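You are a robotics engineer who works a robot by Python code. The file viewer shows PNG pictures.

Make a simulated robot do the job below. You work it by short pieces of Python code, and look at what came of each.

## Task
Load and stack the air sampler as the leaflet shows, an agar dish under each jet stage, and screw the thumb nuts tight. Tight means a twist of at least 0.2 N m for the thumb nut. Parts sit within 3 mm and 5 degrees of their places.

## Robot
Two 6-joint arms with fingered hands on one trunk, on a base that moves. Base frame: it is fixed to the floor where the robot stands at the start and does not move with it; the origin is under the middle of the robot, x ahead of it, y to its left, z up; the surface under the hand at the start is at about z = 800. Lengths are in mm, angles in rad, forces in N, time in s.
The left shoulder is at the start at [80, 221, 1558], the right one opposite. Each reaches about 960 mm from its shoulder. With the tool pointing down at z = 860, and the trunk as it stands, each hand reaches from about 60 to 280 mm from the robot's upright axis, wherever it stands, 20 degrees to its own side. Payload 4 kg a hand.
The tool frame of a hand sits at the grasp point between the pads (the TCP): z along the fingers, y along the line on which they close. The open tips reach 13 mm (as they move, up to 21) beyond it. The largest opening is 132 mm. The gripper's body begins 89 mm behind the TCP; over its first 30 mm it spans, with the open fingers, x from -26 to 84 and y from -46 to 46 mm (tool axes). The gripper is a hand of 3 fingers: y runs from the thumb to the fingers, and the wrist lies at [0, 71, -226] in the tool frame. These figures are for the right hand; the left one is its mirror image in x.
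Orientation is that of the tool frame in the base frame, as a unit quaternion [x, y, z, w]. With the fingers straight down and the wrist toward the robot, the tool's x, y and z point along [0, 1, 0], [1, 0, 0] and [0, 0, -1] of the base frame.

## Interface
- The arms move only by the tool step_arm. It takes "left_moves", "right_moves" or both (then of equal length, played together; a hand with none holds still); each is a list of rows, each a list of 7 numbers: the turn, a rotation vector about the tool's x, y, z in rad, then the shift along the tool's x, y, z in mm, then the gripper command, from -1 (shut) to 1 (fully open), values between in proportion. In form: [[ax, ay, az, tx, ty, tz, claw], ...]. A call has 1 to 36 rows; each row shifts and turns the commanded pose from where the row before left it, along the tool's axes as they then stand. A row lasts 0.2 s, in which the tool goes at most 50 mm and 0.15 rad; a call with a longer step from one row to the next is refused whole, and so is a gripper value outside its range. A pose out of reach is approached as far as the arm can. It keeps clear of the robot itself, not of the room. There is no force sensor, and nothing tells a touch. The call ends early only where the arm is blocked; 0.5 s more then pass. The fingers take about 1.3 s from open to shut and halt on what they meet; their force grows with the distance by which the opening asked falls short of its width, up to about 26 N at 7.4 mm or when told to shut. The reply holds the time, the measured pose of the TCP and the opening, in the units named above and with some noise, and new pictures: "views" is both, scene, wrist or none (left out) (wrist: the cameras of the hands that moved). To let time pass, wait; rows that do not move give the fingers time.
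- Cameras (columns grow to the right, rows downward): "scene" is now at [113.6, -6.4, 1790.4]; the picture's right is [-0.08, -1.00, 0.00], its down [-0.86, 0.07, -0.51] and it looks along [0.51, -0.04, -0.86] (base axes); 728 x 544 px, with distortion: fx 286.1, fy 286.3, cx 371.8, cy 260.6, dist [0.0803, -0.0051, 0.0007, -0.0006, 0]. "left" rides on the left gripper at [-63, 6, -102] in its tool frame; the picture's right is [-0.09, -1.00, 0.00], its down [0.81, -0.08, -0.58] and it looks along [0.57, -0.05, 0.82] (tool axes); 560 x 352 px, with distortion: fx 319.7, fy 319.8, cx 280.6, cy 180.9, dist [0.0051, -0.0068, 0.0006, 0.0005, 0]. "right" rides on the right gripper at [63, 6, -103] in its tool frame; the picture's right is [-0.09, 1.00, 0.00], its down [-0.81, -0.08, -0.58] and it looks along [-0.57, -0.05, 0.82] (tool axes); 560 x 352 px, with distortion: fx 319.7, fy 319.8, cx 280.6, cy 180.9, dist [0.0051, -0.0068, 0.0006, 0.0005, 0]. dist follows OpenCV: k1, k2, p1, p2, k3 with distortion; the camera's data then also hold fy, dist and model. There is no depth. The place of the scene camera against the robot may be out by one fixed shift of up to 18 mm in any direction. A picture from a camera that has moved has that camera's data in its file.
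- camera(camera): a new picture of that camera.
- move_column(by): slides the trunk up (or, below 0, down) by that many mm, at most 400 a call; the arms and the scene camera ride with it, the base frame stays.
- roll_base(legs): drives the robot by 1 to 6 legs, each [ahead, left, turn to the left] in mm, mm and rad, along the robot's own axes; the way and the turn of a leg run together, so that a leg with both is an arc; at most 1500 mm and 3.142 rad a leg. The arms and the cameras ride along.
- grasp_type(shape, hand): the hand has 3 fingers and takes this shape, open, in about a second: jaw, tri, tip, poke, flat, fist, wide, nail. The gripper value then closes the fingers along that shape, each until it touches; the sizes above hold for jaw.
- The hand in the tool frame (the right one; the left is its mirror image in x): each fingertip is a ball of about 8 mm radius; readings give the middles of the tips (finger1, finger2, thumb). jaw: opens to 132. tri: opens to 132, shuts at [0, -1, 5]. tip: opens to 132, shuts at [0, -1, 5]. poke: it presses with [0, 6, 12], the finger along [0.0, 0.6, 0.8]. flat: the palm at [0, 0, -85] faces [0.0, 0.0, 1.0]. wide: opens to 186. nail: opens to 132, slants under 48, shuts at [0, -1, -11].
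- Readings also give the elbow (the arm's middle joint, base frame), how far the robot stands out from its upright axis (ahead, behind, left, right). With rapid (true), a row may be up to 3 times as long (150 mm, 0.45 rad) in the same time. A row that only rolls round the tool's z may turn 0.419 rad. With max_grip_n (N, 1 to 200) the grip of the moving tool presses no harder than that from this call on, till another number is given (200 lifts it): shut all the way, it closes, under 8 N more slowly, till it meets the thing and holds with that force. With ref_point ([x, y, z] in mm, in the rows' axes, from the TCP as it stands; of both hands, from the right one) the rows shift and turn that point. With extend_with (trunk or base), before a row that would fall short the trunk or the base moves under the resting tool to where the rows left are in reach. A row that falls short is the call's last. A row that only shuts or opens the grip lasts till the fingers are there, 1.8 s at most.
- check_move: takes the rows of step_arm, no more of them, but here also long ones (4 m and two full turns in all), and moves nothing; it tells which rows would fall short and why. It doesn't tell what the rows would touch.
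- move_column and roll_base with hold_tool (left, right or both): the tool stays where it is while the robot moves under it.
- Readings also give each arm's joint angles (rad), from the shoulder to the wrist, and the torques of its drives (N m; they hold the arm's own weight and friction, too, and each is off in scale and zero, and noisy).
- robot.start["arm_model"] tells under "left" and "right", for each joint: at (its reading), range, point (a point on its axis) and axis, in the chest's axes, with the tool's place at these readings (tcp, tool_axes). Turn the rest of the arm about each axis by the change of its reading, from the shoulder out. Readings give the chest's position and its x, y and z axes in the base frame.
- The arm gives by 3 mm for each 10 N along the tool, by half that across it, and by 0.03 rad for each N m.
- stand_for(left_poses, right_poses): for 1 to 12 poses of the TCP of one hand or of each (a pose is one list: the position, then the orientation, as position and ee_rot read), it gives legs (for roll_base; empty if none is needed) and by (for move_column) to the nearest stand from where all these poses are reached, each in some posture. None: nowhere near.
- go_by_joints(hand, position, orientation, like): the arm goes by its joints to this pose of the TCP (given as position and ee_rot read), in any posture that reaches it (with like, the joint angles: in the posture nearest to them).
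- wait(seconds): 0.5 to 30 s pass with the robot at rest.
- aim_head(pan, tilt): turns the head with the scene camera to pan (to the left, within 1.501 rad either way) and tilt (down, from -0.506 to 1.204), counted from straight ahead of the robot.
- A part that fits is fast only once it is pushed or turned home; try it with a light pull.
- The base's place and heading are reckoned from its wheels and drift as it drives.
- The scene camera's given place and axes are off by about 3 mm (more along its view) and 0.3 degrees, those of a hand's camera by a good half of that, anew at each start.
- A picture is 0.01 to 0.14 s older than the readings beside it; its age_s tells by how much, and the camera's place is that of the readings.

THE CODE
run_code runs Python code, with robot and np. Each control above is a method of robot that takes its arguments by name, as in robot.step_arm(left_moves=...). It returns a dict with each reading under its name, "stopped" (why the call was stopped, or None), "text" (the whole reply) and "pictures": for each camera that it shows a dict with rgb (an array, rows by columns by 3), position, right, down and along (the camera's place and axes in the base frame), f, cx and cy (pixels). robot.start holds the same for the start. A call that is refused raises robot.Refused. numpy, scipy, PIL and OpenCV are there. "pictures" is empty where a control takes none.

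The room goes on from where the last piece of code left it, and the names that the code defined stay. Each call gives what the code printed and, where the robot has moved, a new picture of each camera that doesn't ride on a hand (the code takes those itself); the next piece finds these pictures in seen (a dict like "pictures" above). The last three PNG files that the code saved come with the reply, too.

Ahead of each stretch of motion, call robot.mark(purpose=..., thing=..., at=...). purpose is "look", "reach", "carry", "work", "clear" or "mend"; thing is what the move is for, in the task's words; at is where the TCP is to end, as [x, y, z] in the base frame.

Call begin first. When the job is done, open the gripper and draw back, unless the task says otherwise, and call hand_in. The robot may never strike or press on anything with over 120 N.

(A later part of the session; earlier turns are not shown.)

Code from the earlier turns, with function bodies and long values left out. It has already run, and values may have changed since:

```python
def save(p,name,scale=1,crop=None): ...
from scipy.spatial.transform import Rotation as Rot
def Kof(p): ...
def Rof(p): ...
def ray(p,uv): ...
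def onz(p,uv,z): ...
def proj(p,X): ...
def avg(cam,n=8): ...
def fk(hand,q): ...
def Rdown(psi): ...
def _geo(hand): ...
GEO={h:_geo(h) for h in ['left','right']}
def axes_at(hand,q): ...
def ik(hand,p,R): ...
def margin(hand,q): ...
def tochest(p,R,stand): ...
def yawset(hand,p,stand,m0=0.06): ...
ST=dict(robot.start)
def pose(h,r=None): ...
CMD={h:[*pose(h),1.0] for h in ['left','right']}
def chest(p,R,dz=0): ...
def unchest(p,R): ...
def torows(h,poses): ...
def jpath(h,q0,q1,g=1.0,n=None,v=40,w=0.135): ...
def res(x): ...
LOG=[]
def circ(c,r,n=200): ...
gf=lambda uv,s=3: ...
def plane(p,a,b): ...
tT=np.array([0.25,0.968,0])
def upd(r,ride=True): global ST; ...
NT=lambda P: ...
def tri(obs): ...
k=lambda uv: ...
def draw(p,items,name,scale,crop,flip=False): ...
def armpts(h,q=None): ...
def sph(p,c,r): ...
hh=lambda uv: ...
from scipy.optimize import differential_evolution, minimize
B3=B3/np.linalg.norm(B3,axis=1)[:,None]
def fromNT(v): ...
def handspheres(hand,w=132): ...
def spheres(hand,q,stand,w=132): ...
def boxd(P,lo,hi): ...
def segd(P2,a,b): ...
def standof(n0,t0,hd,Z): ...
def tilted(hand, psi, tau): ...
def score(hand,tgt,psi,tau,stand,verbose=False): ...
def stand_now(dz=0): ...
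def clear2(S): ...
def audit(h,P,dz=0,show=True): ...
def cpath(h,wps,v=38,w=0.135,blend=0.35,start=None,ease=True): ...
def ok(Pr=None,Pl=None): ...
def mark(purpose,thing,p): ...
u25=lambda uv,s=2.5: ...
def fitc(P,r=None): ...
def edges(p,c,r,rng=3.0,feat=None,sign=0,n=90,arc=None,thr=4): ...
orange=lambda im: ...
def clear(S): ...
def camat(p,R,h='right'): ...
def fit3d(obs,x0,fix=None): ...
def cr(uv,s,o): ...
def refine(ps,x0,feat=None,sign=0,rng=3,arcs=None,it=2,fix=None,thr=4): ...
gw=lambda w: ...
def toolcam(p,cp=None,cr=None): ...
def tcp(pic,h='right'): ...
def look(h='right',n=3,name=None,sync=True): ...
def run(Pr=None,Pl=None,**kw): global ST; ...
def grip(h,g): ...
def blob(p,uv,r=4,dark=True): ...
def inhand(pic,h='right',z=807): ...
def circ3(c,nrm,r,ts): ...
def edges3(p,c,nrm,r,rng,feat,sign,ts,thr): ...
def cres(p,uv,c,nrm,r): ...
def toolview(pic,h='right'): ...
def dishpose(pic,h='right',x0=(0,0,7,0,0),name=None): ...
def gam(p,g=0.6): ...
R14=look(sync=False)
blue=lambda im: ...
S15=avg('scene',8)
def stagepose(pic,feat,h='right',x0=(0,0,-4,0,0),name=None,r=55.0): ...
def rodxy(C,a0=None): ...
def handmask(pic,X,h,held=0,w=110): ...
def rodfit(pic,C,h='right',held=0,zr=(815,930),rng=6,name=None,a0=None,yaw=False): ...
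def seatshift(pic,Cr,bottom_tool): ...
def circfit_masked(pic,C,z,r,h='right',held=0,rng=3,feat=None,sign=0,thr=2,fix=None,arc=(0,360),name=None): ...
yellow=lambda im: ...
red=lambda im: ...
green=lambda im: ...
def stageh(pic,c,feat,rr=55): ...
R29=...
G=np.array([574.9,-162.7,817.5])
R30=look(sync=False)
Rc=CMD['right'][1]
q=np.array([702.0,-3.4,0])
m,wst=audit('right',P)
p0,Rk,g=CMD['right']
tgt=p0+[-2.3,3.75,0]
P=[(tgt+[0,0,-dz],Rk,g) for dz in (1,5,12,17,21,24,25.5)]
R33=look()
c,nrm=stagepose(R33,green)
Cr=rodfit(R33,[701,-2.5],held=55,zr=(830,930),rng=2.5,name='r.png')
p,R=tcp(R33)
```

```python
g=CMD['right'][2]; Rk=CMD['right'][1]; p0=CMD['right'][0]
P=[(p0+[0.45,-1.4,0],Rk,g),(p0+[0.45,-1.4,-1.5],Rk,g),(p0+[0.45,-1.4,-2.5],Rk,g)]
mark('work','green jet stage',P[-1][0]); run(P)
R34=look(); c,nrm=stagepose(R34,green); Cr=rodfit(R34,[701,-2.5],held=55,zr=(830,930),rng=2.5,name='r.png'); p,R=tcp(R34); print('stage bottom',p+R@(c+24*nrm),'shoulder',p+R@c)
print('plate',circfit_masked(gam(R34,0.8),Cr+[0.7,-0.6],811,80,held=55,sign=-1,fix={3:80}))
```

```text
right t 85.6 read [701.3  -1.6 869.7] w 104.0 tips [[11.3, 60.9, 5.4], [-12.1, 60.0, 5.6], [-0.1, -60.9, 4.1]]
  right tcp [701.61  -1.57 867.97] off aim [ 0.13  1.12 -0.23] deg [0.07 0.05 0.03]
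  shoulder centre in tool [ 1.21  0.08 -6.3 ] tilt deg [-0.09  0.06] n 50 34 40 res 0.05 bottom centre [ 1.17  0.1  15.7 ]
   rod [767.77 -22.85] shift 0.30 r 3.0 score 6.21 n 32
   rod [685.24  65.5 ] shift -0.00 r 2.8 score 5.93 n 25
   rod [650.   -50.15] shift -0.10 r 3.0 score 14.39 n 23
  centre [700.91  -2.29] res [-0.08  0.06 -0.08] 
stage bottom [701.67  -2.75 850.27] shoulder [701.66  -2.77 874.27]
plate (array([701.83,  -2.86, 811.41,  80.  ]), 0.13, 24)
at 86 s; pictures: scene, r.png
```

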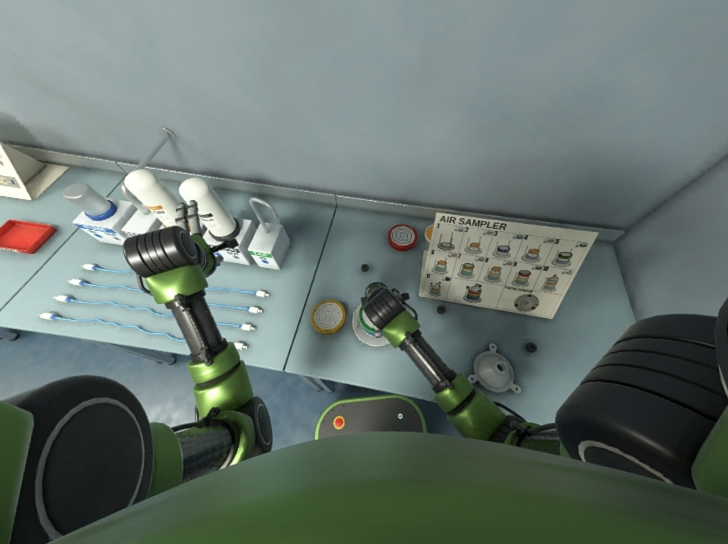

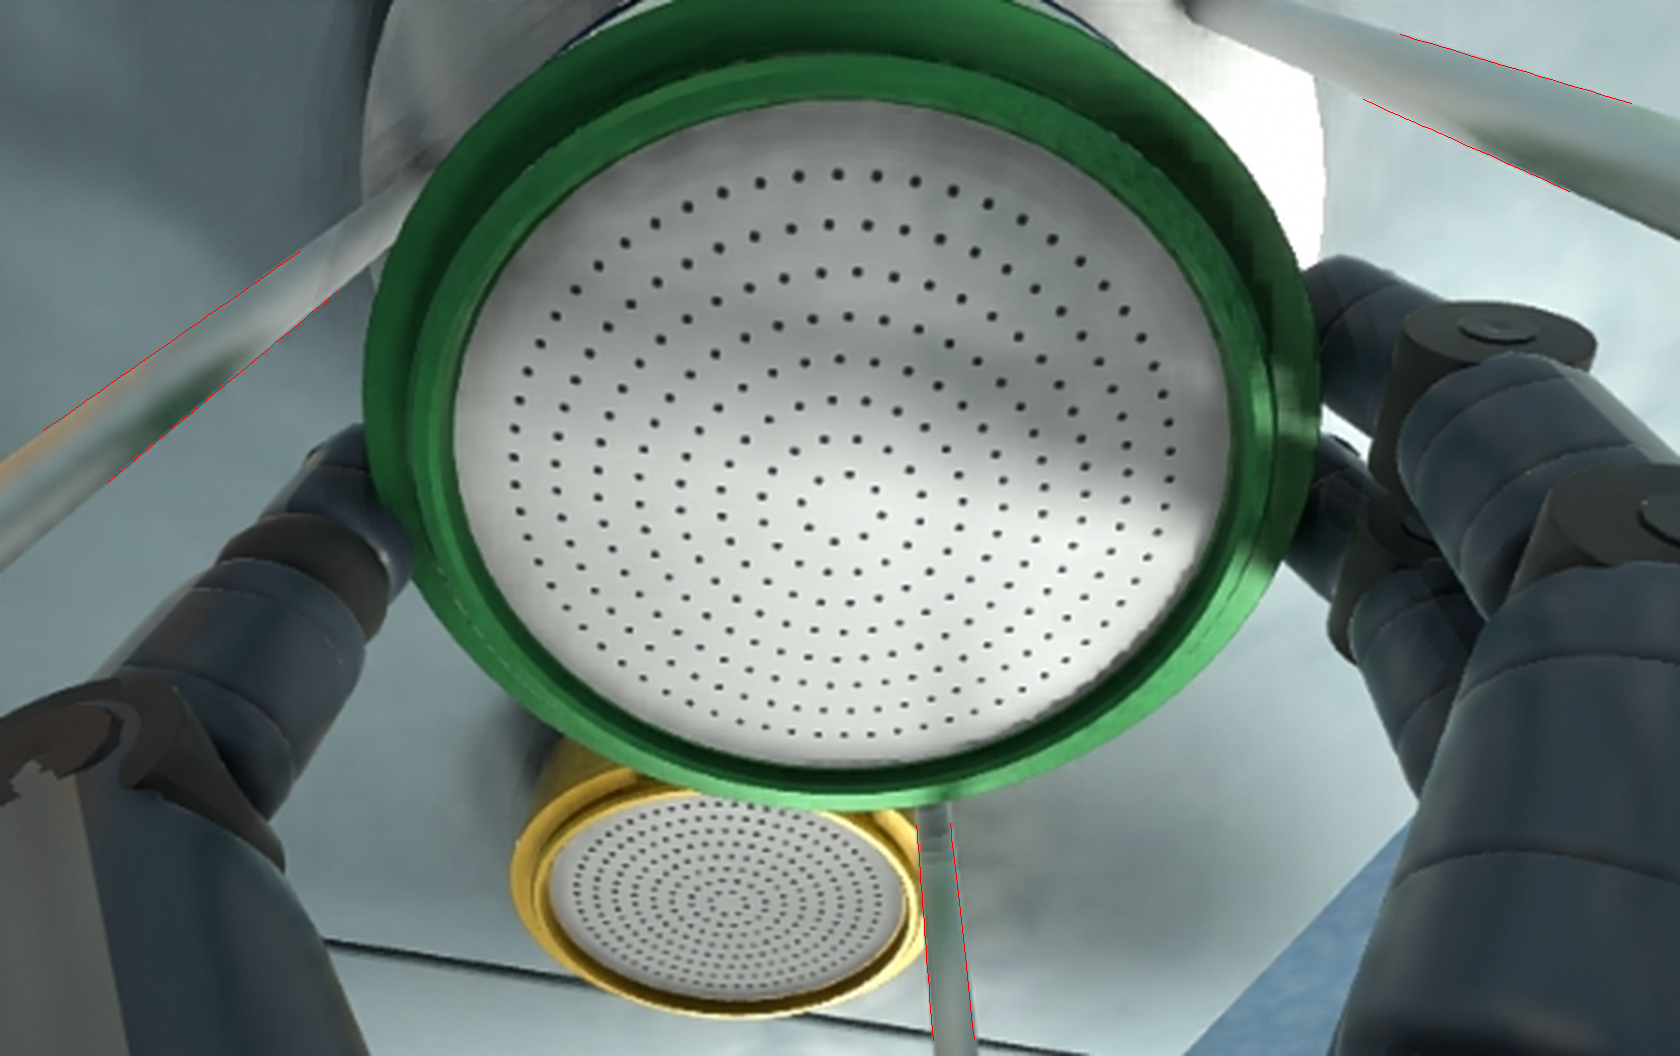

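```python
def bearing(pic,uvs):
    d=ray(pic,u25(uvs)); v=d[:,:2]/np.linalg.norm(d[:,:2],axis=1)[:,None]; return pic['position'][:2],v.mean(0)/np.linalg.norm(v.mean(0)),np.degrees(np.arctan2(v[:,1],v[:,0]))
def cross2(a,b):
    s=np.linalg.solve(np.array([a[1],-b[1]]).T,b[0]-a[0]); return a[0]+a[1]*s[0]
for u29,u14 in [([(1245,38),(1398,90)],[(1270,156),(1398,212)]),([(1275,100),(1398,143)],[(1230,216),(1398,321)])]:
    a=bearing(R29,u29); b=bearing(R14,u14); print(a[2],b[2],cross2(a,b)-[305.5,45])
print('table edge',NT(onz(R29,u25([(1205,5),(1203,200)]),799.8)),NT(onz(R14,u25([(1365,3),(915,672)]),799.8)))
C0=np.array([701.4,-3.2]); RODS=[np.r_[c,947] for c in rodxy([700.8,-2.6])]; print(NT(np.r_[C0,0]),NT(np.array(RODS)))
EXTRA={'red':(np.array([1018.5,-130.5]),55,828),'stack':(C0,56,880),'yellow':(np.array([729.2,152.5]),55,828),'nut1':(np.array([900,21.5]),13,815)}
def clear2(S):
    o=clear(S); P=S[:,:3]; r=S[:,3]
    o['rods']=float(min((np.hypot(np.linalg.norm(P[:,:2]-c[:2],axis=1),np.maximum(P[:,2]-c[2],0))-r-3).min() for c in RODS))
    o['table']=float((boxd(P@B3.T,(485,-620,760),(1140,2000,799.8))-r).min())
    for k_,(c,rr,z) in EXTRA.items(): o[k_]=float((np.hypot(np.maximum(np.linalg.norm(P[:,:2]-c,axis=1)-rr,0),np.maximum(P[:,2]-z,0))-r).min())
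    return o
def tiltroll(psi,tau):
    "left hand leaning by tau about the closing line, rolled so that the thumb and the lower finger are level"
    R=tilted('left',psi,tau); a=np.arctan2(12*np.sin(np.radians(tau)),104)
    ax=np.cross([0,0,1],Rdown(psi)[:,1]); return Rot.from_rotvec(-ax*a).as_matrix()@R
R_=tiltroll(10,50); print([(R_@np.array(t)) for t in ([12,52,5],[-12,52,5],[0,-52,4])])
```

```text
[132.65 132.02] [159.87 160.15] [-50.83  52.24]
[128.53 128.68] [154.02 153.99] [-65.54 114.95]
table edge [[486.16 -19.89 799.8 ]
 [487.04  22.95 799.8 ]] [[488.75  84.61 799.8 ]
 [493.79 416.44 799.8 ]]
[[679.76 172.25   0.  ]] [[748.74 169.68 947.  ]
 [646.77 234.56 947.  ]
 [641.56 113.81 947.  ]]
[array([51.41, 13.01, -7.78]), array([52.5 , -2.47, 10.53]), array([-50.26, -11.97,  -7.14])]
at 86 s; pictures: none, as the robot has not moved
```

```python
D4=fromNT([1048,-147,816.5]); D3=fromNT([1055.5,-2,814]); D4b=fromNT([1050,10,816.5])
def sc(hand,p,R,stand,w=104,skip=('plate','table','upstand','gusset'),q4min=0.4):
    s=ik(hand,*tochest(p,R,stand))
    if not s:
        pc,Rc=tochest(p,R,stand); return -50-(np.linalg.norm(pc+Rc@GEO[hand]['w']-GEO[hand]['pts'][1])-721),None,{}
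    q=s[0]; c=clear2(spheres(hand,q,stand,w))
    v=min(min(x for k_,x in c.items() if k_ not in skip),(q[3]-q4min)*200+25,margin(hand,q)[0]*250)
    return v,q,c
def total(x,tau,verbose=False):
    n0,t0,hd,Z4,psi4,Z3,psi3=x; h_=np.radians(hd+14.5)
    pen=max(0,345-np.hypot(n0-540,t0-390))+max(0,n0+120*abs(np.cos(h_))+140*abs(np.sin(h_))-465)
    v4,q4_,c4=sc('left',D4,tiltroll(psi4,tau),standof(n0,t0,hd,Z4))
    v3,q3_,c3=sc('left',D3,Rdown(psi3),standof(n0,t0,hd,Z3))
    v=min(v4,v3,c4.get('gusset',0)+12,c4.get('upstand',0)+18)
    if verbose:
        for q,c in ((q4_,c4),(q3_,c3)): print('   q',q,{k_:round(x) for k_,x in c.items() if x<70})
    return -v+2*pen
for tau in (42,50,58):
    r=differential_evolution(total,[(200,310),(60,300),(-60,-15),(1120,1330),(-10,40),(1150,1350),(35,80)],args=(tau,),maxiter=30,popsize=9,seed=2,polish=False)
    print(tau,r.x,round(-r.fun,1)); total(r.x,tau,True)
```

```text
42 [ 280.03  160.88  -41.68 1166.46   -0.16 1185.24   50.3 ] 14.8
   q [ 0.01  1.09  0.    0.47  0.9  -1.68  0.46] {'board': 15, 'gusset': 41, 'plate': 4, 'wall': 44, 'upstand': 16, 'rods': 18, 'table': 0}
   q [ 0.09  1.06  0.    0.63  0.7  -1.7   1.61] {'board': 47, 'gusset': 53, 'plate': 41, 'wall': 24, 'upstand': 28, 'rods': 29, 'table': 1, 'red': 21}
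50 [ 250.24  196.23  -53.26 1210.53    2.17 1175.64   49.71] 21.5
   q [ 0.24  0.99  0.    0.48  0.99 -1.57  0.31] {'board': 27, 'gusset': 29, 'plate': 5, 'wall': 46, 'upstand': 17, 'rods': 27, 'table': 0}
   q [ 0.29  1.07  0.    0.64  0.7  -1.72  1.61] {'board': 47, 'gusset': 53, 'plate': 41, 'wall': 24, 'upstand': 27, 'rods': 22, 'table': 1, 'red': 21}
58 [ 249.54  121.92  -55.38 1261.33   -0.23 1312.46   48.56] 22.5
   q [ 0.41  0.85  0.    0.54  1.05 -1.66  0.05] {'board': 26, 'gusset': 25, 'plate': 4, 'wall': 46, 'upstand': 17, 'rods': 33, 'table': 0, 'red': 66}
   q [ 0.44  0.97  0.    0.44  0.68 -1.57  1.32] {'board': 24, 'gusset': 52, 'plate': 39, 'wall': 23, 'upstand': 27, 'table': 1, 'red': 23}
at 86 s; pictures: none, as the robot has not moved
```

```python
Qn=(258,186,-50)
for tau in (50,55):
    r=minimize(lambda y:total([*Qn,*y],tau),[1210,2,1190,50],method='Nelder-Mead',options=dict(initial_simplex=np.array([1210,2,1190,50])+np.r_[np.zeros((1,4)),np.diag([25,4,25,4])],maxfev=150)); print(tau,r.x,round(-r.fun,1)); total([*Qn,*r.x],tau,True)
T2={'place lo':(*C0,889),'place hi':(*C0,985),'yellow':(729,152,818),'yellow hi':(729,152,985),'red':(1018,-130,818),'cone':(529,-320,860),'cone hi':(*C0,1030),'nut1':(900,21,812),'nut2':(718,-218,812),'nut3':(584,-454,812),'rodF':(*RODS[0][:2],950),'rodL':(*RODS[1][:2],950),'rodR':(*RODS[2][:2],950)}
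for Z in (1430,1500,1580):
    print(Z)
    for k_,p in T2.items(): print('  ',k_,'L',yawset('left',p,standof(*Qn,Z),0.08),'| R',yawset('right',p,standof(*Qn,Z),0.08))
```

```text
50 [1210.95    2.23 1208.63   48.56] 22.4
   q [ 0.18  0.99  0.    0.48  0.99 -1.57  0.31] {'board': 27, 'gusset': 29, 'plate': 5, 'wall': 45, 'upstand': 16, 'rods': 27, 'table': 0}
   q [ 0.23  1.08  0.    0.51  0.7  -1.65  1.53] {'board': 43, 'gusset': 52, 'plate': 39, 'wall': 22, 'upstand': 26, 'rods': 59, 'table': 1, 'red': 22}
55 [1219.48    2.37 1199.02   48.56] 22.4
   q [ 0.19  0.97  0.    0.46  1.05 -1.53  0.2 ] {'board': 36, 'gusset': 24, 'plate': 5, 'wall': 46, 'upstand': 17, 'rods': 28, 'table': 0}
   q [ 0.23  1.08  0.    0.55  0.7  -1.67  1.55] {'board': 44, 'gusset': 52, 'plate': 39, 'wall': 22, 'upstand': 26, 'rods': 48, 'table': 1, 'red': 22}
1430
   place lo L [(45, 120), (145, 220)] | R [(80, 175), (200, 295)]
   place hi L [(65, 115), (150, 200)] | R [(105, 175), (205, 275)]
   yellow L [(65, 160), (175, 270)] | R [(115, 190), (215, 290)]
   yellow hi L [] | R [(105, 190), (215, 300)]
   red L [(60, 135), (155, 235)] | R []
   cone L [(0, 80), (105, 205), (340, 355)] | R [(45, 135), (160, 245)]
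   cone hi L [] | R [(110, 175), (205, 265)]
   nut1 L [(45, 145), (165, 265)] | R []
   nut2 L [(0, 105), (125, 235)] | R [(40, 155), (175, 290)]
   nut3 L [(60, 85), (105, 130)] | R [(5, 125), (150, 270)]
   rodF L [(65, 125), (150, 215)] | R [(80, 170), (200, 290)]
   rodL L [(70, 105), (180, 215)] | R [(105, 180), (210, 290)]
   rodR L [(45, 105), (130, 190)] | R [(100, 170), (200, 270)]
1500
   place lo L [(30, 125), (145, 235)] | R [(35, 180), (200, 340)]
   place hi L [(50, 120), (145, 215)] | R [(90, 175), (200, 290)]
   yellow L [(45, 160), (175, 290)] | R [(155, 195), (210, 250)]
   yellow hi L [(90, 155), (180, 245)] | R [(60, 190), (215, 345)]
   red L [(100, 140), (155, 190)] | R []
   cone L [(0, 80), (100, 255), (290, 355)] | R [(30, 135), (155, 265)]
   cone hi L [(60, 120), (145, 205)] | R [(100, 175), (205, 280)]
   nut1 L [(10, 145), (165, 300)] | R []
   nut2 L [(0, 105), (125, 355)] | R [(90, 155), (175, 245)]
   nut3 L [] | R [(55, 130), (145, 220)]
   rodF L [(50, 125), (150, 230)] | R [(60, 175), (200, 315)]
   rodL L [(55, 130), (150, 230)] | R [(85, 185), (210, 305)]
   rodR L [(30, 110), (130, 205)] | R [(85, 170), (195, 285)]
1580
   place lo L [(10, 125), (140, 255)] | R [(90, 180), (200, 285)]
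   place hi L [(35, 125), (145, 230)] | R [(60, 175), (200, 315)]
   yellow L [(0, 160), (175, 355)] | R []
   yellow hi L [(70, 160), (175, 265)] | R [(105, 190), (215, 300)]
   red L [] | R []
   cone L [(5, 85), (100, 180)] | R [(0, 135), (155, 355)]
   cone hi L [(45, 120), (145, 220)] | R [(80, 175), (200, 300)]
   nut1 L [(30, 145), (165, 280)] | R []
   nut2 L [(25, 110), (125, 205)] | R []
   nut3 L [] | R []
   rodF L [(30, 130), (150, 245)] | R [(100, 175), (195, 270)]
   rodL L [(35, 135), (150, 245)] | R [(45, 185), (205, 350)]
   rodR L [(15, 110), (130, 225)] | R [(60, 175), (195, 310)]
at 86 s; pictures: none, as the robot has not moved
```

```python
p0,Rk,g=CMD['right']
P=[(p0,Rk,gw(118))]+cpath('right',[(np.array([701.4,-2.6,978.]),Rk,gw(118),40)],start=(p0,Rk,gw(118)))
audit('right',P); mark('clear','green jet stage',P[-1][0]); run(P)
R35=look(sync=False); save(R35,'a.png',2.5)
print('green',refine([R35],[701,-4,875,55],green,-1,4,arcs=[(-10,190)],fix={3:55}),rodfit(R35,[701,-2.5],zr=(880,930),rng=3))
P=cpath('right',[(np.array([640,-355,975.]),Rdown(112),gw(100),45)]); m,wst=audit('right',P)
if m>0.05 and min(wst.values())>10 and ok(P):
    mark('clear','green jet stage',P[-1][0]); run(P)
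    R36=look(sync=False,name='r.png')
```

```text
right 6 rows; joint margin 0.30 (j7) max dq 0.10 {'rods': 10, 'table': 55, 'stack': 0, 'yellow': 95}
right t 88.1 read [699.4  -4.5 975.1] w 116.9 tips [[12.1, 67.1, 5.3], [-11.4, 66.9, 5.4], [0.0, -69.5, 3.9]]
  right tcp [698.65  -4.23 975.41] off aim [-2.75 -1.63 -2.59] deg [-0.15 -0.2  -0.07]
   rod [767.77 -22.85] shift -0.10 r 3.1 score 3.91 n 34
   rod [685.24  65.5 ] shift 1.10 r 3.1 score 4.42 n 34
  centre [699.98  -3.28] res [-0.  0.] 
green (array([700.85,  -3.7 , 873.56,  55.  ]), 0.07, [90]) [699.98  -3.28]
right 12 rows; joint margin 0.24 (j4) max dq 0.12 {'rods': 19, 'stack': 85}
right t 91.1 read [ 637.2 -354.1  971.3] w 101.6 tips [[12.0, 57.8, 6.2], [-11.5, 58.5, 5.4], [0.3, -59.7, 4.2]]
  right tcp [ 638.87 -354.45  969.97] off aim [-1.13  0.55 -5.03] deg [ 0.11 -0.03 -0.18]
at 91 s; pictures: scene, a.png, r.png
```

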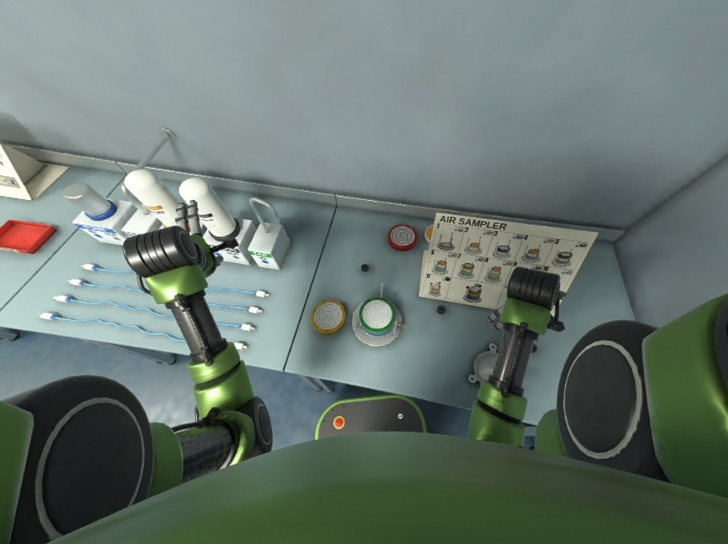

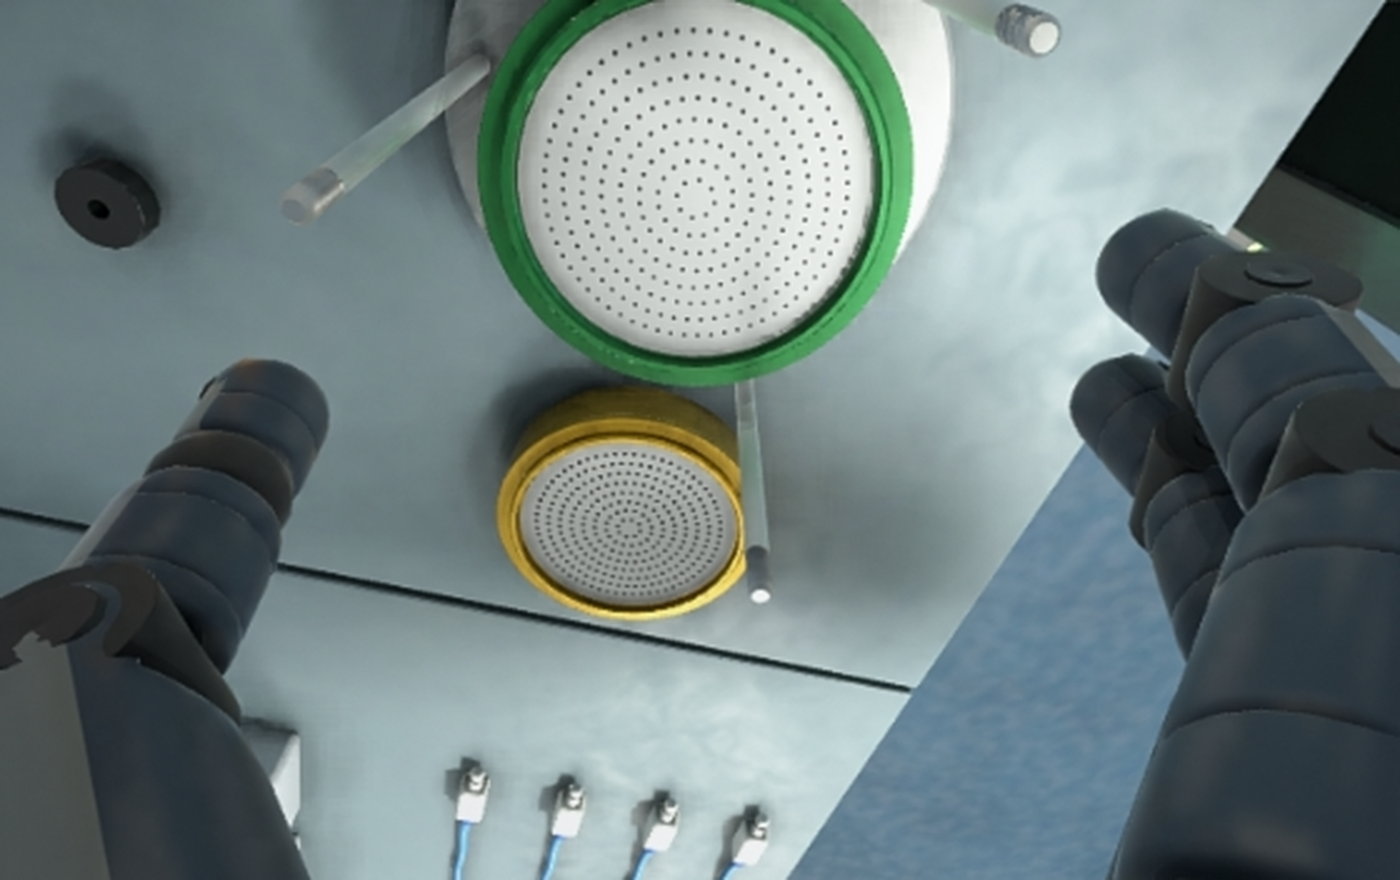

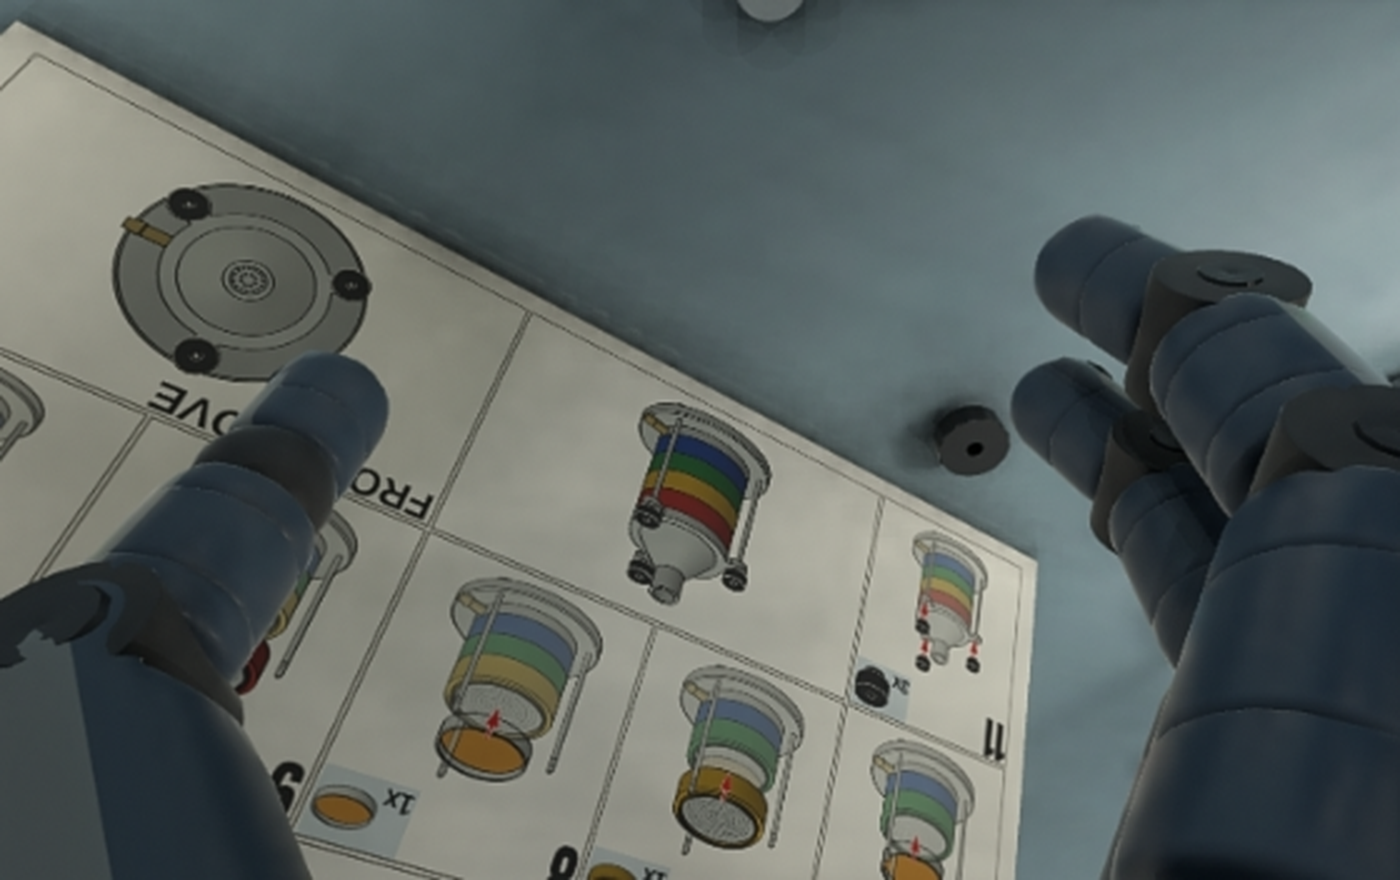

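```python
def roll(legs):
    global ST
    old=np.array(ST['robot x, y, heading']); r=robot.roll_base(legs=legs); ST={**ST,**r}; LOG.append({k:v for k,v in r.items() if k!='pictures'})
    new=np.array(ST['robot x, y, heading']); Rz=Rot.from_euler('z',new[2]-old[2]).as_matrix()
    for h in CMD: CMD[h]=[Rz@(CMD[h][0]-[old[0],old[1],0])+[new[0],new[1],0],Rz@CMD[h][1],CMD[h][2]]
    print({k:ST[k] for k in ['time','stopped','robot x, y, heading','chest position','right_position','left_position']},NT([new[0],new[1],0])); return r
print(standof(*Qn,0))
mark('reach','agar dish behind the leaflet',fromNT([906,143,1123]))
roll([[-39.6,62.5,-0.878]])
L2=look('left',sync=False,name='l.png')
```

```text
(np.float64(296.3145312526562), np.float64(115.5755102455473), -50, 0)
{'time': 94.0, 'stopped': None, 'robot x, y, heading': [294.6, 115.2, -0.906], 'chest position': [295.8, 116.7, 1473.1], 'right_position': [187.2, -393.0, 970.1], 'left_position': [922.6, -89.9, 1123.5]} [[256.37 185.16   0.  ]]
  left tcp [ 923.23  -89.72 1123.93] off aim [ 2.63  2.21 -0.67] deg [-0.04 -0.09  0.12]
at 94 s; pictures: scene, l.png
```

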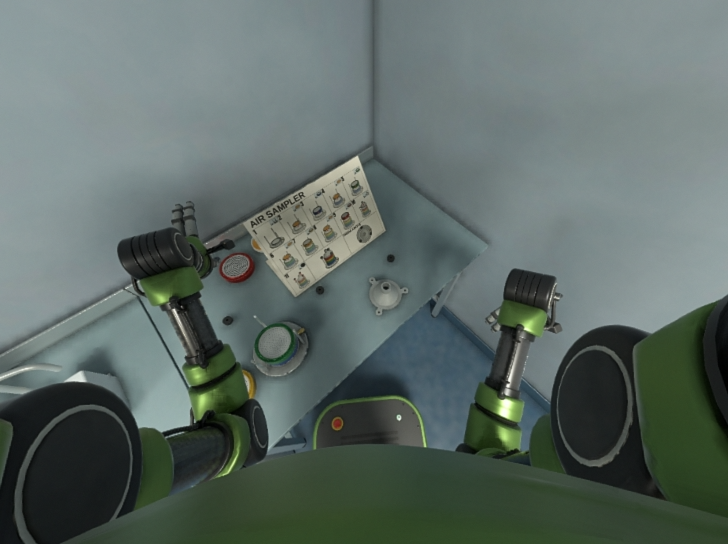

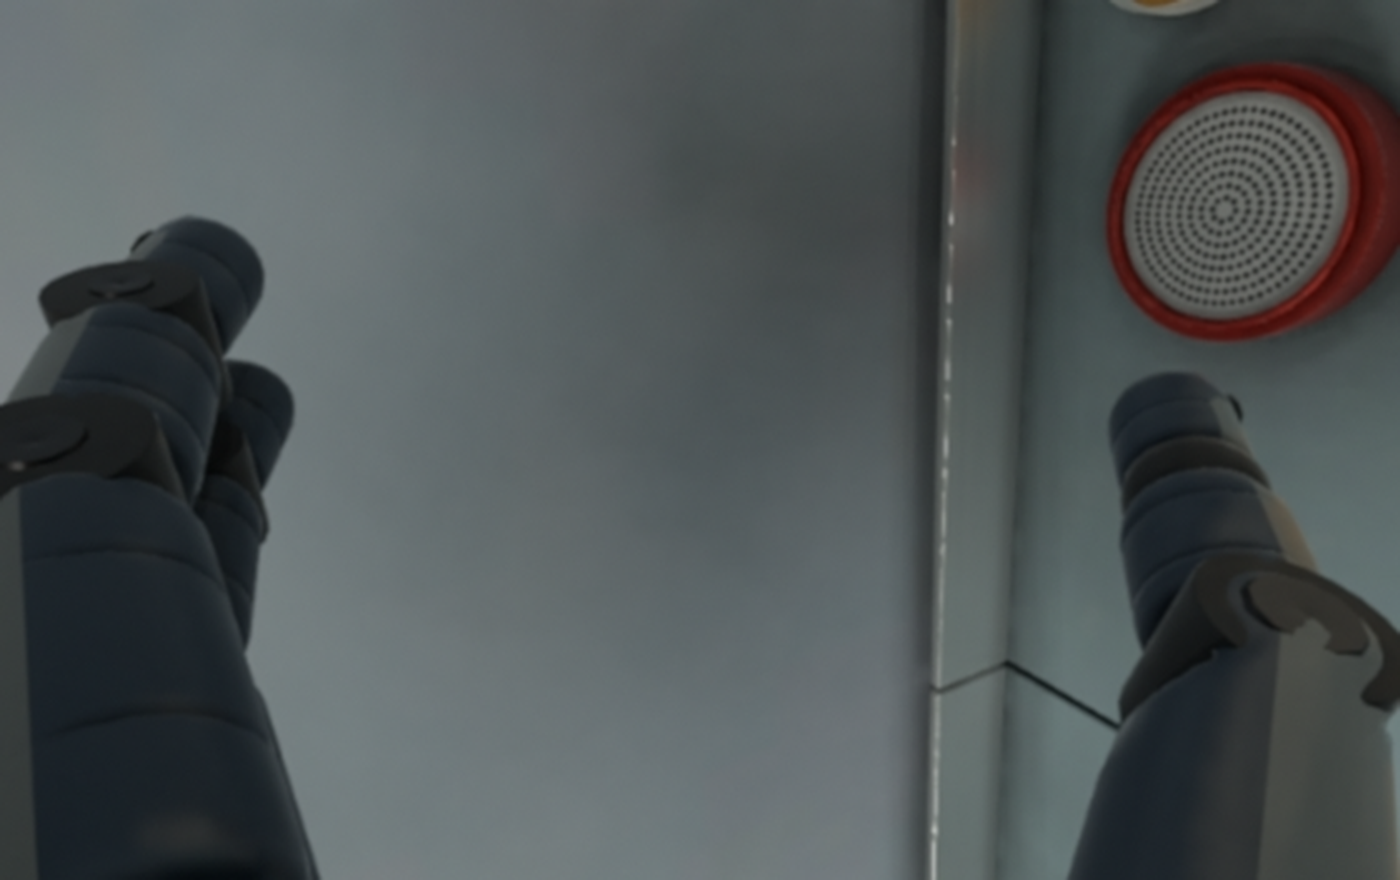

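```python
print('red by left cam',onz(L2,u25((1225,211)),823), 'was (1018.5,-130.5)')
print('upstand foot',NT(onz(L2,u25([(1041,10),(1024,330),(1006,662)]),799.8)))
S36=avg('scene',8)
save(S36,'s.png',5,(210,130,490,390)); save(S15,'s2.png',3,(480,0,728,300))
```

```text
red by left cam [[1021.1  -127.81  823.  ]] was (1018.5,-130.5)
upstand foot [[1139.89   28.86  799.8 ]
 [1141.27  195.64  799.8 ]
 [1143.58  416.44  799.8 ]]
at 94 s; pictures: s.png, s2.png
```

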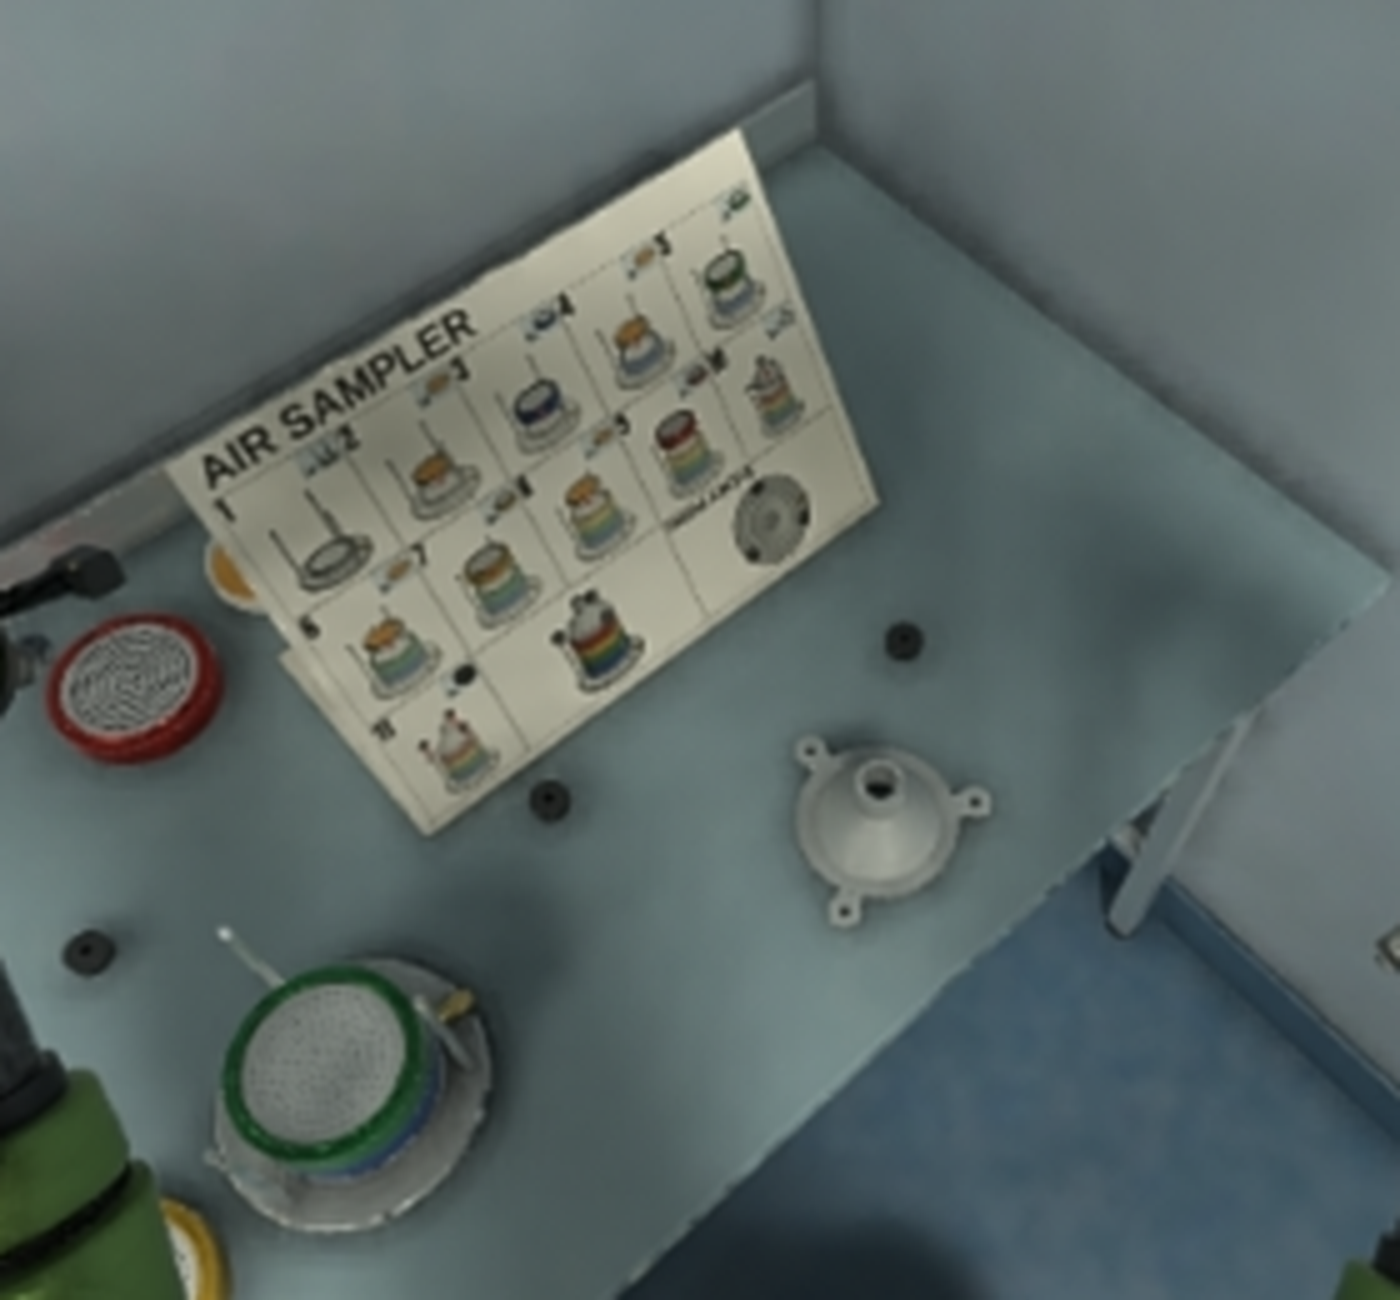

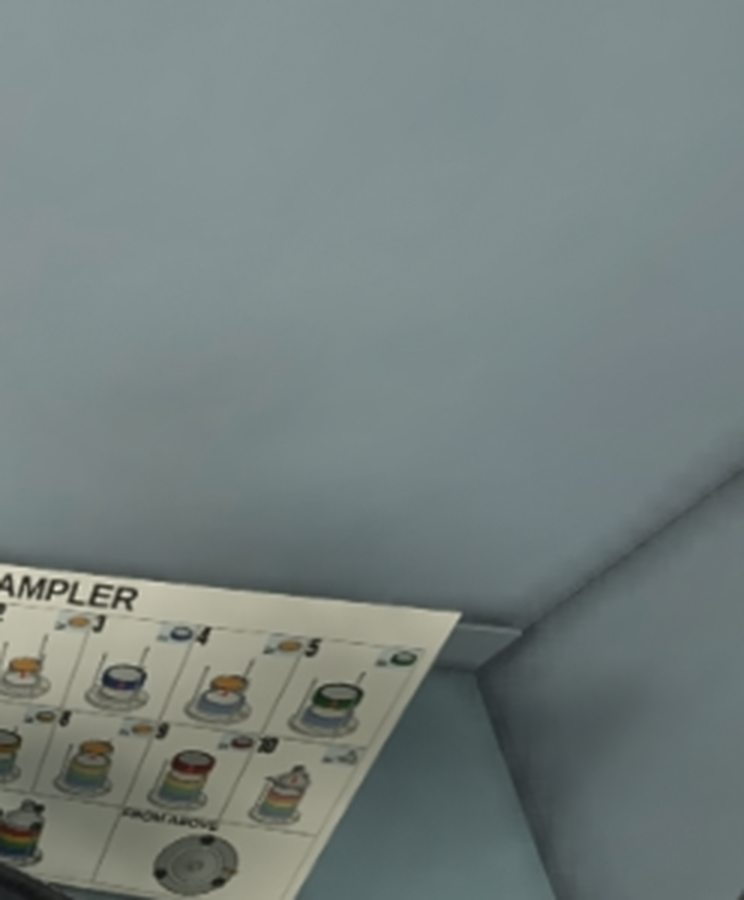

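```python
DRIFT=np.array([2.5,2.5,0])
_clear0=clear
def clear(S):
    S2_=S.copy(); S2_[:,:3]-=DRIFT; o=_clear0(S2_); o['wall']-=7; return o
RODS=[r_+DRIFT for r_ in RODS]; C0=C0+DRIFT[:2]
EXTRA={k_:(c+DRIFT[:2],rr,z) for k_,(c,rr,z) in EXTRA.items()}
D3=fromNT([1055.5,-2,813.6])+DRIFT
CMD['left']=[*tcp(L2,'left'),1.0]
Hp=D3+fromNT([-14,14,0]); Hp[2]=1156
qa=ik('left',*chest(*CMD['left'][:2]))[0]; qb=ik('left',*chest(Hp,Rdown(49)))[0]; print(qa,qb)
P=cpath('left',[(Hp,Rdown(49),gw(104))]); audit('left',P); print(ok(Pl=P))
for dz in (-70,-140,-200,-274): audit('left',[(Hp+[0,0,dz],Rdown(49),gw(104))],dz)
audit('right',[(CMD['right'][0]+[0,0,-274],CMD['right'][1],0.5)],-274)
P2=cpath('left',[(D3+[0,0,25],Rdown(49),gw(102)),(D3,Rdown(49),gw(102))],start=(Hp+[0,0,-274],Rdown(49),gw(104))); audit('left',P2,-274)
```

```text
[ 0.3   0.01  0.    2.26  0.   -1.87 -0.  ] [ 0.29  0.99  0.    0.93  0.74 -1.9   1.73]
left 15 rows; joint margin -0.20 (j6) max dq 0.16 {'board': 31, 'wall': 30}
left hand would fall short: row 3, 4, 5, 6, 7, 8, 9, 10, 11, 12, 13, 14 (row 3: joint 5 at its end (1 is at the shoulder); short by 7.0 mm and 0.07 rad; another posture of the arm reaches the last pose; with extend_with the robot looks for a place from which the rows are in reach)
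left fingertips at the last pose, as now bent (base frame): [[1071.0, -198.0, 1150.0], [1053.0, -182.0, 1150.0], [964.0, -303.0, 1151.0]]
False
left 1 rows; joint margin 0.11 (j6) max dq 0.00 {'board': 65, 'wall': 30}
left 1 rows; joint margin 0.11 (j6) max dq 0.00 {'board': 58, 'gusset': 94, 'wall': 30}
left 1 rows; joint margin 0.11 (j6) max dq 0.00 {'board': 60, 'gusset': 78, 'wall': 30, 'upstand': 98, 'rods': 91}
left 1 rows; joint margin 0.11 (j6) max dq 0.00 {'board': 44, 'gusset': 57, 'plate': 76, 'wall': 30, 'upstand': 48, 'rods': 19, 'table': 70, 'red': 44, 'stack': 87}
right 1 rows; joint margin 0.31 (j4) max dq 0.00 {}
left 4 rows; joint margin 0.14 (j6) max dq 0.12 {'board': 41, 'gusset': 53, 'plate': 41, 'wall': 16, 'upstand': 27, 'rods': 21, 'table': 1, 'red': 23, 'stack': 90}
at 94 s; pictures: scene
```

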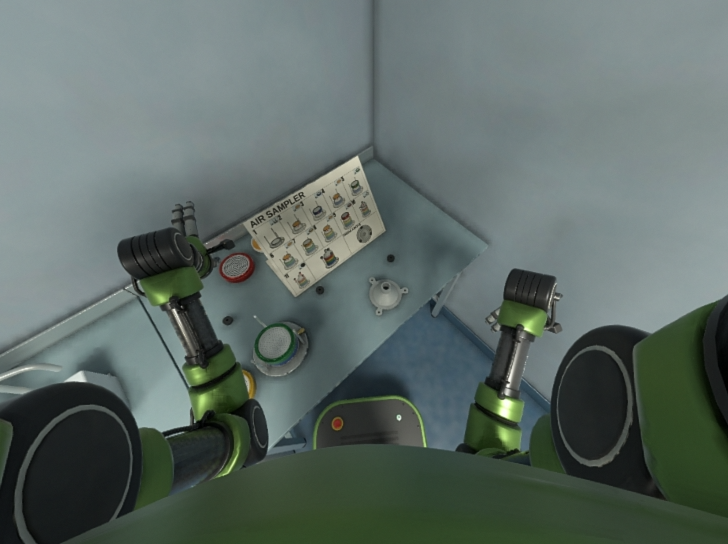

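```python
Hp[2]=1135; qb=ik('left',*chest(Hp,Rdown(49)))[0]
P=jpath('left',qa,qb); P=[(p,R,1+(gw(104)-1)*min(1,(i+1)/8)) for i,(p,R,g) in enumerate(P)]
m,wst=audit('left',P)
for p,R,g in P: print(NT(p)[0],R[:,2])
if m>0.05 and min(wst.values())>15 and ok(Pl=P):
    mark('reach','agar dish behind the leaflet',P[-1][0]); run(Pl=P)
    L3=look('left',name='l.png',sync=False)
```

```text
left 17 rows; joint margin 0.14 (j6) max dq 0.12 {'board': 13, 'wall': 30}
[ 929.25  138.14 1118.68] [ 0.73 -0.49 -0.47]
[ 944.23  131.39 1112.79] [ 0.73 -0.47 -0.49]
[ 960.38  123.93 1106.59] [ 0.73 -0.44 -0.52]
[ 977.    115.91 1100.41] [ 0.72 -0.41 -0.55]
[ 993.37  107.49 1094.62] [ 0.71 -0.38 -0.59]
[1008.81   98.79 1089.57] [ 0.69 -0.34 -0.64]
[1022.69   89.91 1085.64] [ 0.66 -0.3  -0.69]
[1034.51   80.96 1083.16] [ 0.62 -0.26 -0.74]
[1043.91   72.03 1082.43] [ 0.57 -0.23 -0.79]
[1050.69   63.22 1083.65] [ 0.51 -0.19 -0.84]
[1054.85   54.64 1086.91] [ 0.44 -0.15 -0.89]
[1056.56   46.41 1092.14] [ 0.36 -0.12 -0.92]
[1056.16   38.67 1099.13] [ 0.28 -0.08 -0.96]
[1054.07   31.53 1107.49] [ 0.21 -0.06 -0.98]
[1050.82   25.12 1116.7 ] [ 0.13 -0.03 -0.99]
[1046.96   19.54 1126.11] [ 0.06 -0.02 -1.  ]
[1043.02   14.9  1135.01] [-0.  0. -1.]
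at 94 s; pictures: none, as the robot has not moved
```

```python
def jbez(h,q0,qc,q1,g0,g1,v=40,w=0.135):
    def mk(n):
        s=np.linspace(0,1,n+1); s=0.6*s+0.4*(3*s*s-2*s**3)
        return [unchest(*fk(h,(1-t)**2*q0+2*t*(1-t)*qc+t*t*q1)[:2]) for t in s]
    for n in range(2,80):
        P=mk(n)
        if all(np.linalg.norm(a[0]-b[0])<v and Rot.from_matrix(a[1].T@b[1]).magnitude()<w for a,b in zip(P,P[1:])): break
    dp=CMD[h][0]-P[0][0]; dR=Rot.from_matrix(CMD[h][1]@P[0][1].T).as_rotvec()
    return [(p+dp*(1-i/n),Rot.from_rotvec(dR*(1-i/n)).as_matrix()@R,g0+(g1-g0)*min(1,i/(0.6*n))) for i,(p,R) in enumerate(P)][1:]
P=jbez('left',qa,(qa+qb)/2+[0.03,0.08,0,0.1,0,0,0],qb,1,gw(104)); m,wst=audit('left',P)
if m>0.05 and min(wst.values())>22 and ok(Pl=P):
    mark('reach','agar dish behind the leaflet',P[-1][0]); run(Pl=P)
    L3=look('left',name='l.png',sync=False)
```

```text
left 17 rows; joint margin 0.14 (j6) max dq 0.12 {'board': 39, 'wall': 26}
left t 97.9 read [1013.4 -245.5 1135.5] w 104.2 tips [[-11.4, 59.8, 5.7], [12.4, 59.7, 5.0], [0.2, -61.1, 4.0]]
  left tcp [1013.62 -245.85 1135.25] off aim [-0.23  0.6   0.24] deg [-0.    0.17 -0.17]
at 98 s; pictures: scene, l.png
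```

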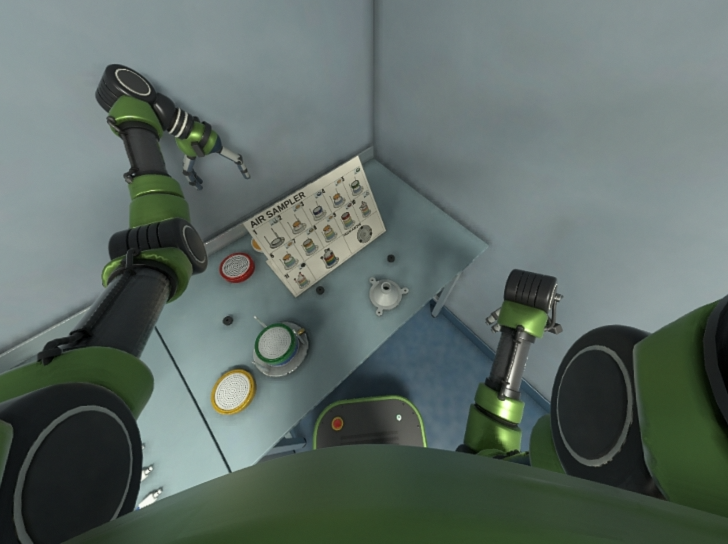

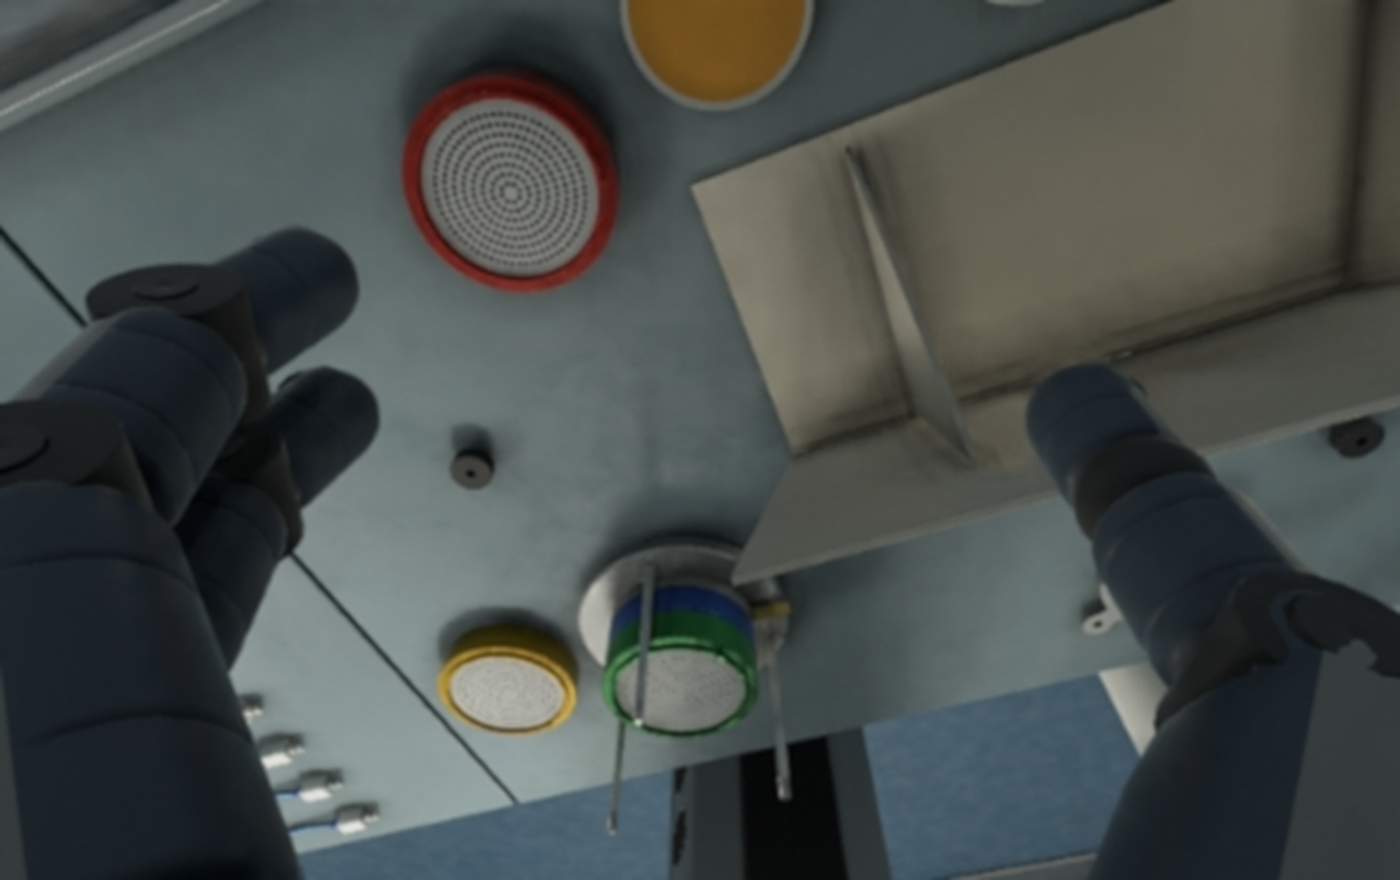

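```python
print('red',onz(L3,u25((511,192)),823),'nut1',onz(L3,u25((471,473)),814.3),'plate corner',onz(L3,u25((692,187)),801))
x=refine([L3],[*D3[:2],807,41.9],orange,-1,8,thr=5,fix={2:807,3:41.9},it=3); print('d3',x,D3)
print('leaf TL',NT(onz(L3,u25((735,582)),1060)),'edge',NT(onz(L3,u25((1030,500)),1060)))
print('brace foot',NT(onz(L3,u25((850,149)),801)))
d=ray(L3,u25((975,467)))[0]; o=L3['position']; X=o+d*((-41-o@tT)/(d@tT)); print('brace top',NT(X))
print('upstand: foot',NT(onz(L3,u25([(5,130),(255,3)]),799.8)),'top front',NT(onz(L3,u25([(5,113),(215,5)]),857)),'top back',NT(onz(L3,u25([(5,95),(190,3)]),857)))
print('rod tops',onz(L3,u25([(639,722),(611,828),(786,797)]),947),np.array(RODS))
save(gam(L3),'l.png',8,(0,0,140,80))
```

```text
red [[1018.54 -128.56  823.  ]] nut1 [[898.41  24.68 814.3 ]] plate corner [[ 960.58 -201.62  801.  ]]
d3 (array([1023.58, -261.92,  807.  ,   41.9 ]), 0.03, [45]) [1023.97 -263.37  813.6 ]
leaf TL [[ 935.9    46.23 1060.  ]] edge [[ 935.52  -42.73 1060.  ]]
brace foot [[968.26 -39.92 801.  ]]
brace top [[883.26 -41.   977.03]]
upstand: foot [[1138.6   367.69  799.8 ]
 [1137.78  207.71  799.8 ]] top front [[1139.26  312.66  857.  ]
 [1138.64  195.63  857.  ]] top back [[1144.91  306.44  857.  ]
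 [1143.07  204.83  857.  ]]
rod tops [[764.08 -20.53 947.  ]
 [686.43  64.9  947.  ]
 [648.57 -48.66 947.  ]] [[770.07 -20.45 947.  ]
 [687.54  67.9  947.  ]
 [652.3  -47.75 947.  ]]
at 98 s; pictures: l.png
```

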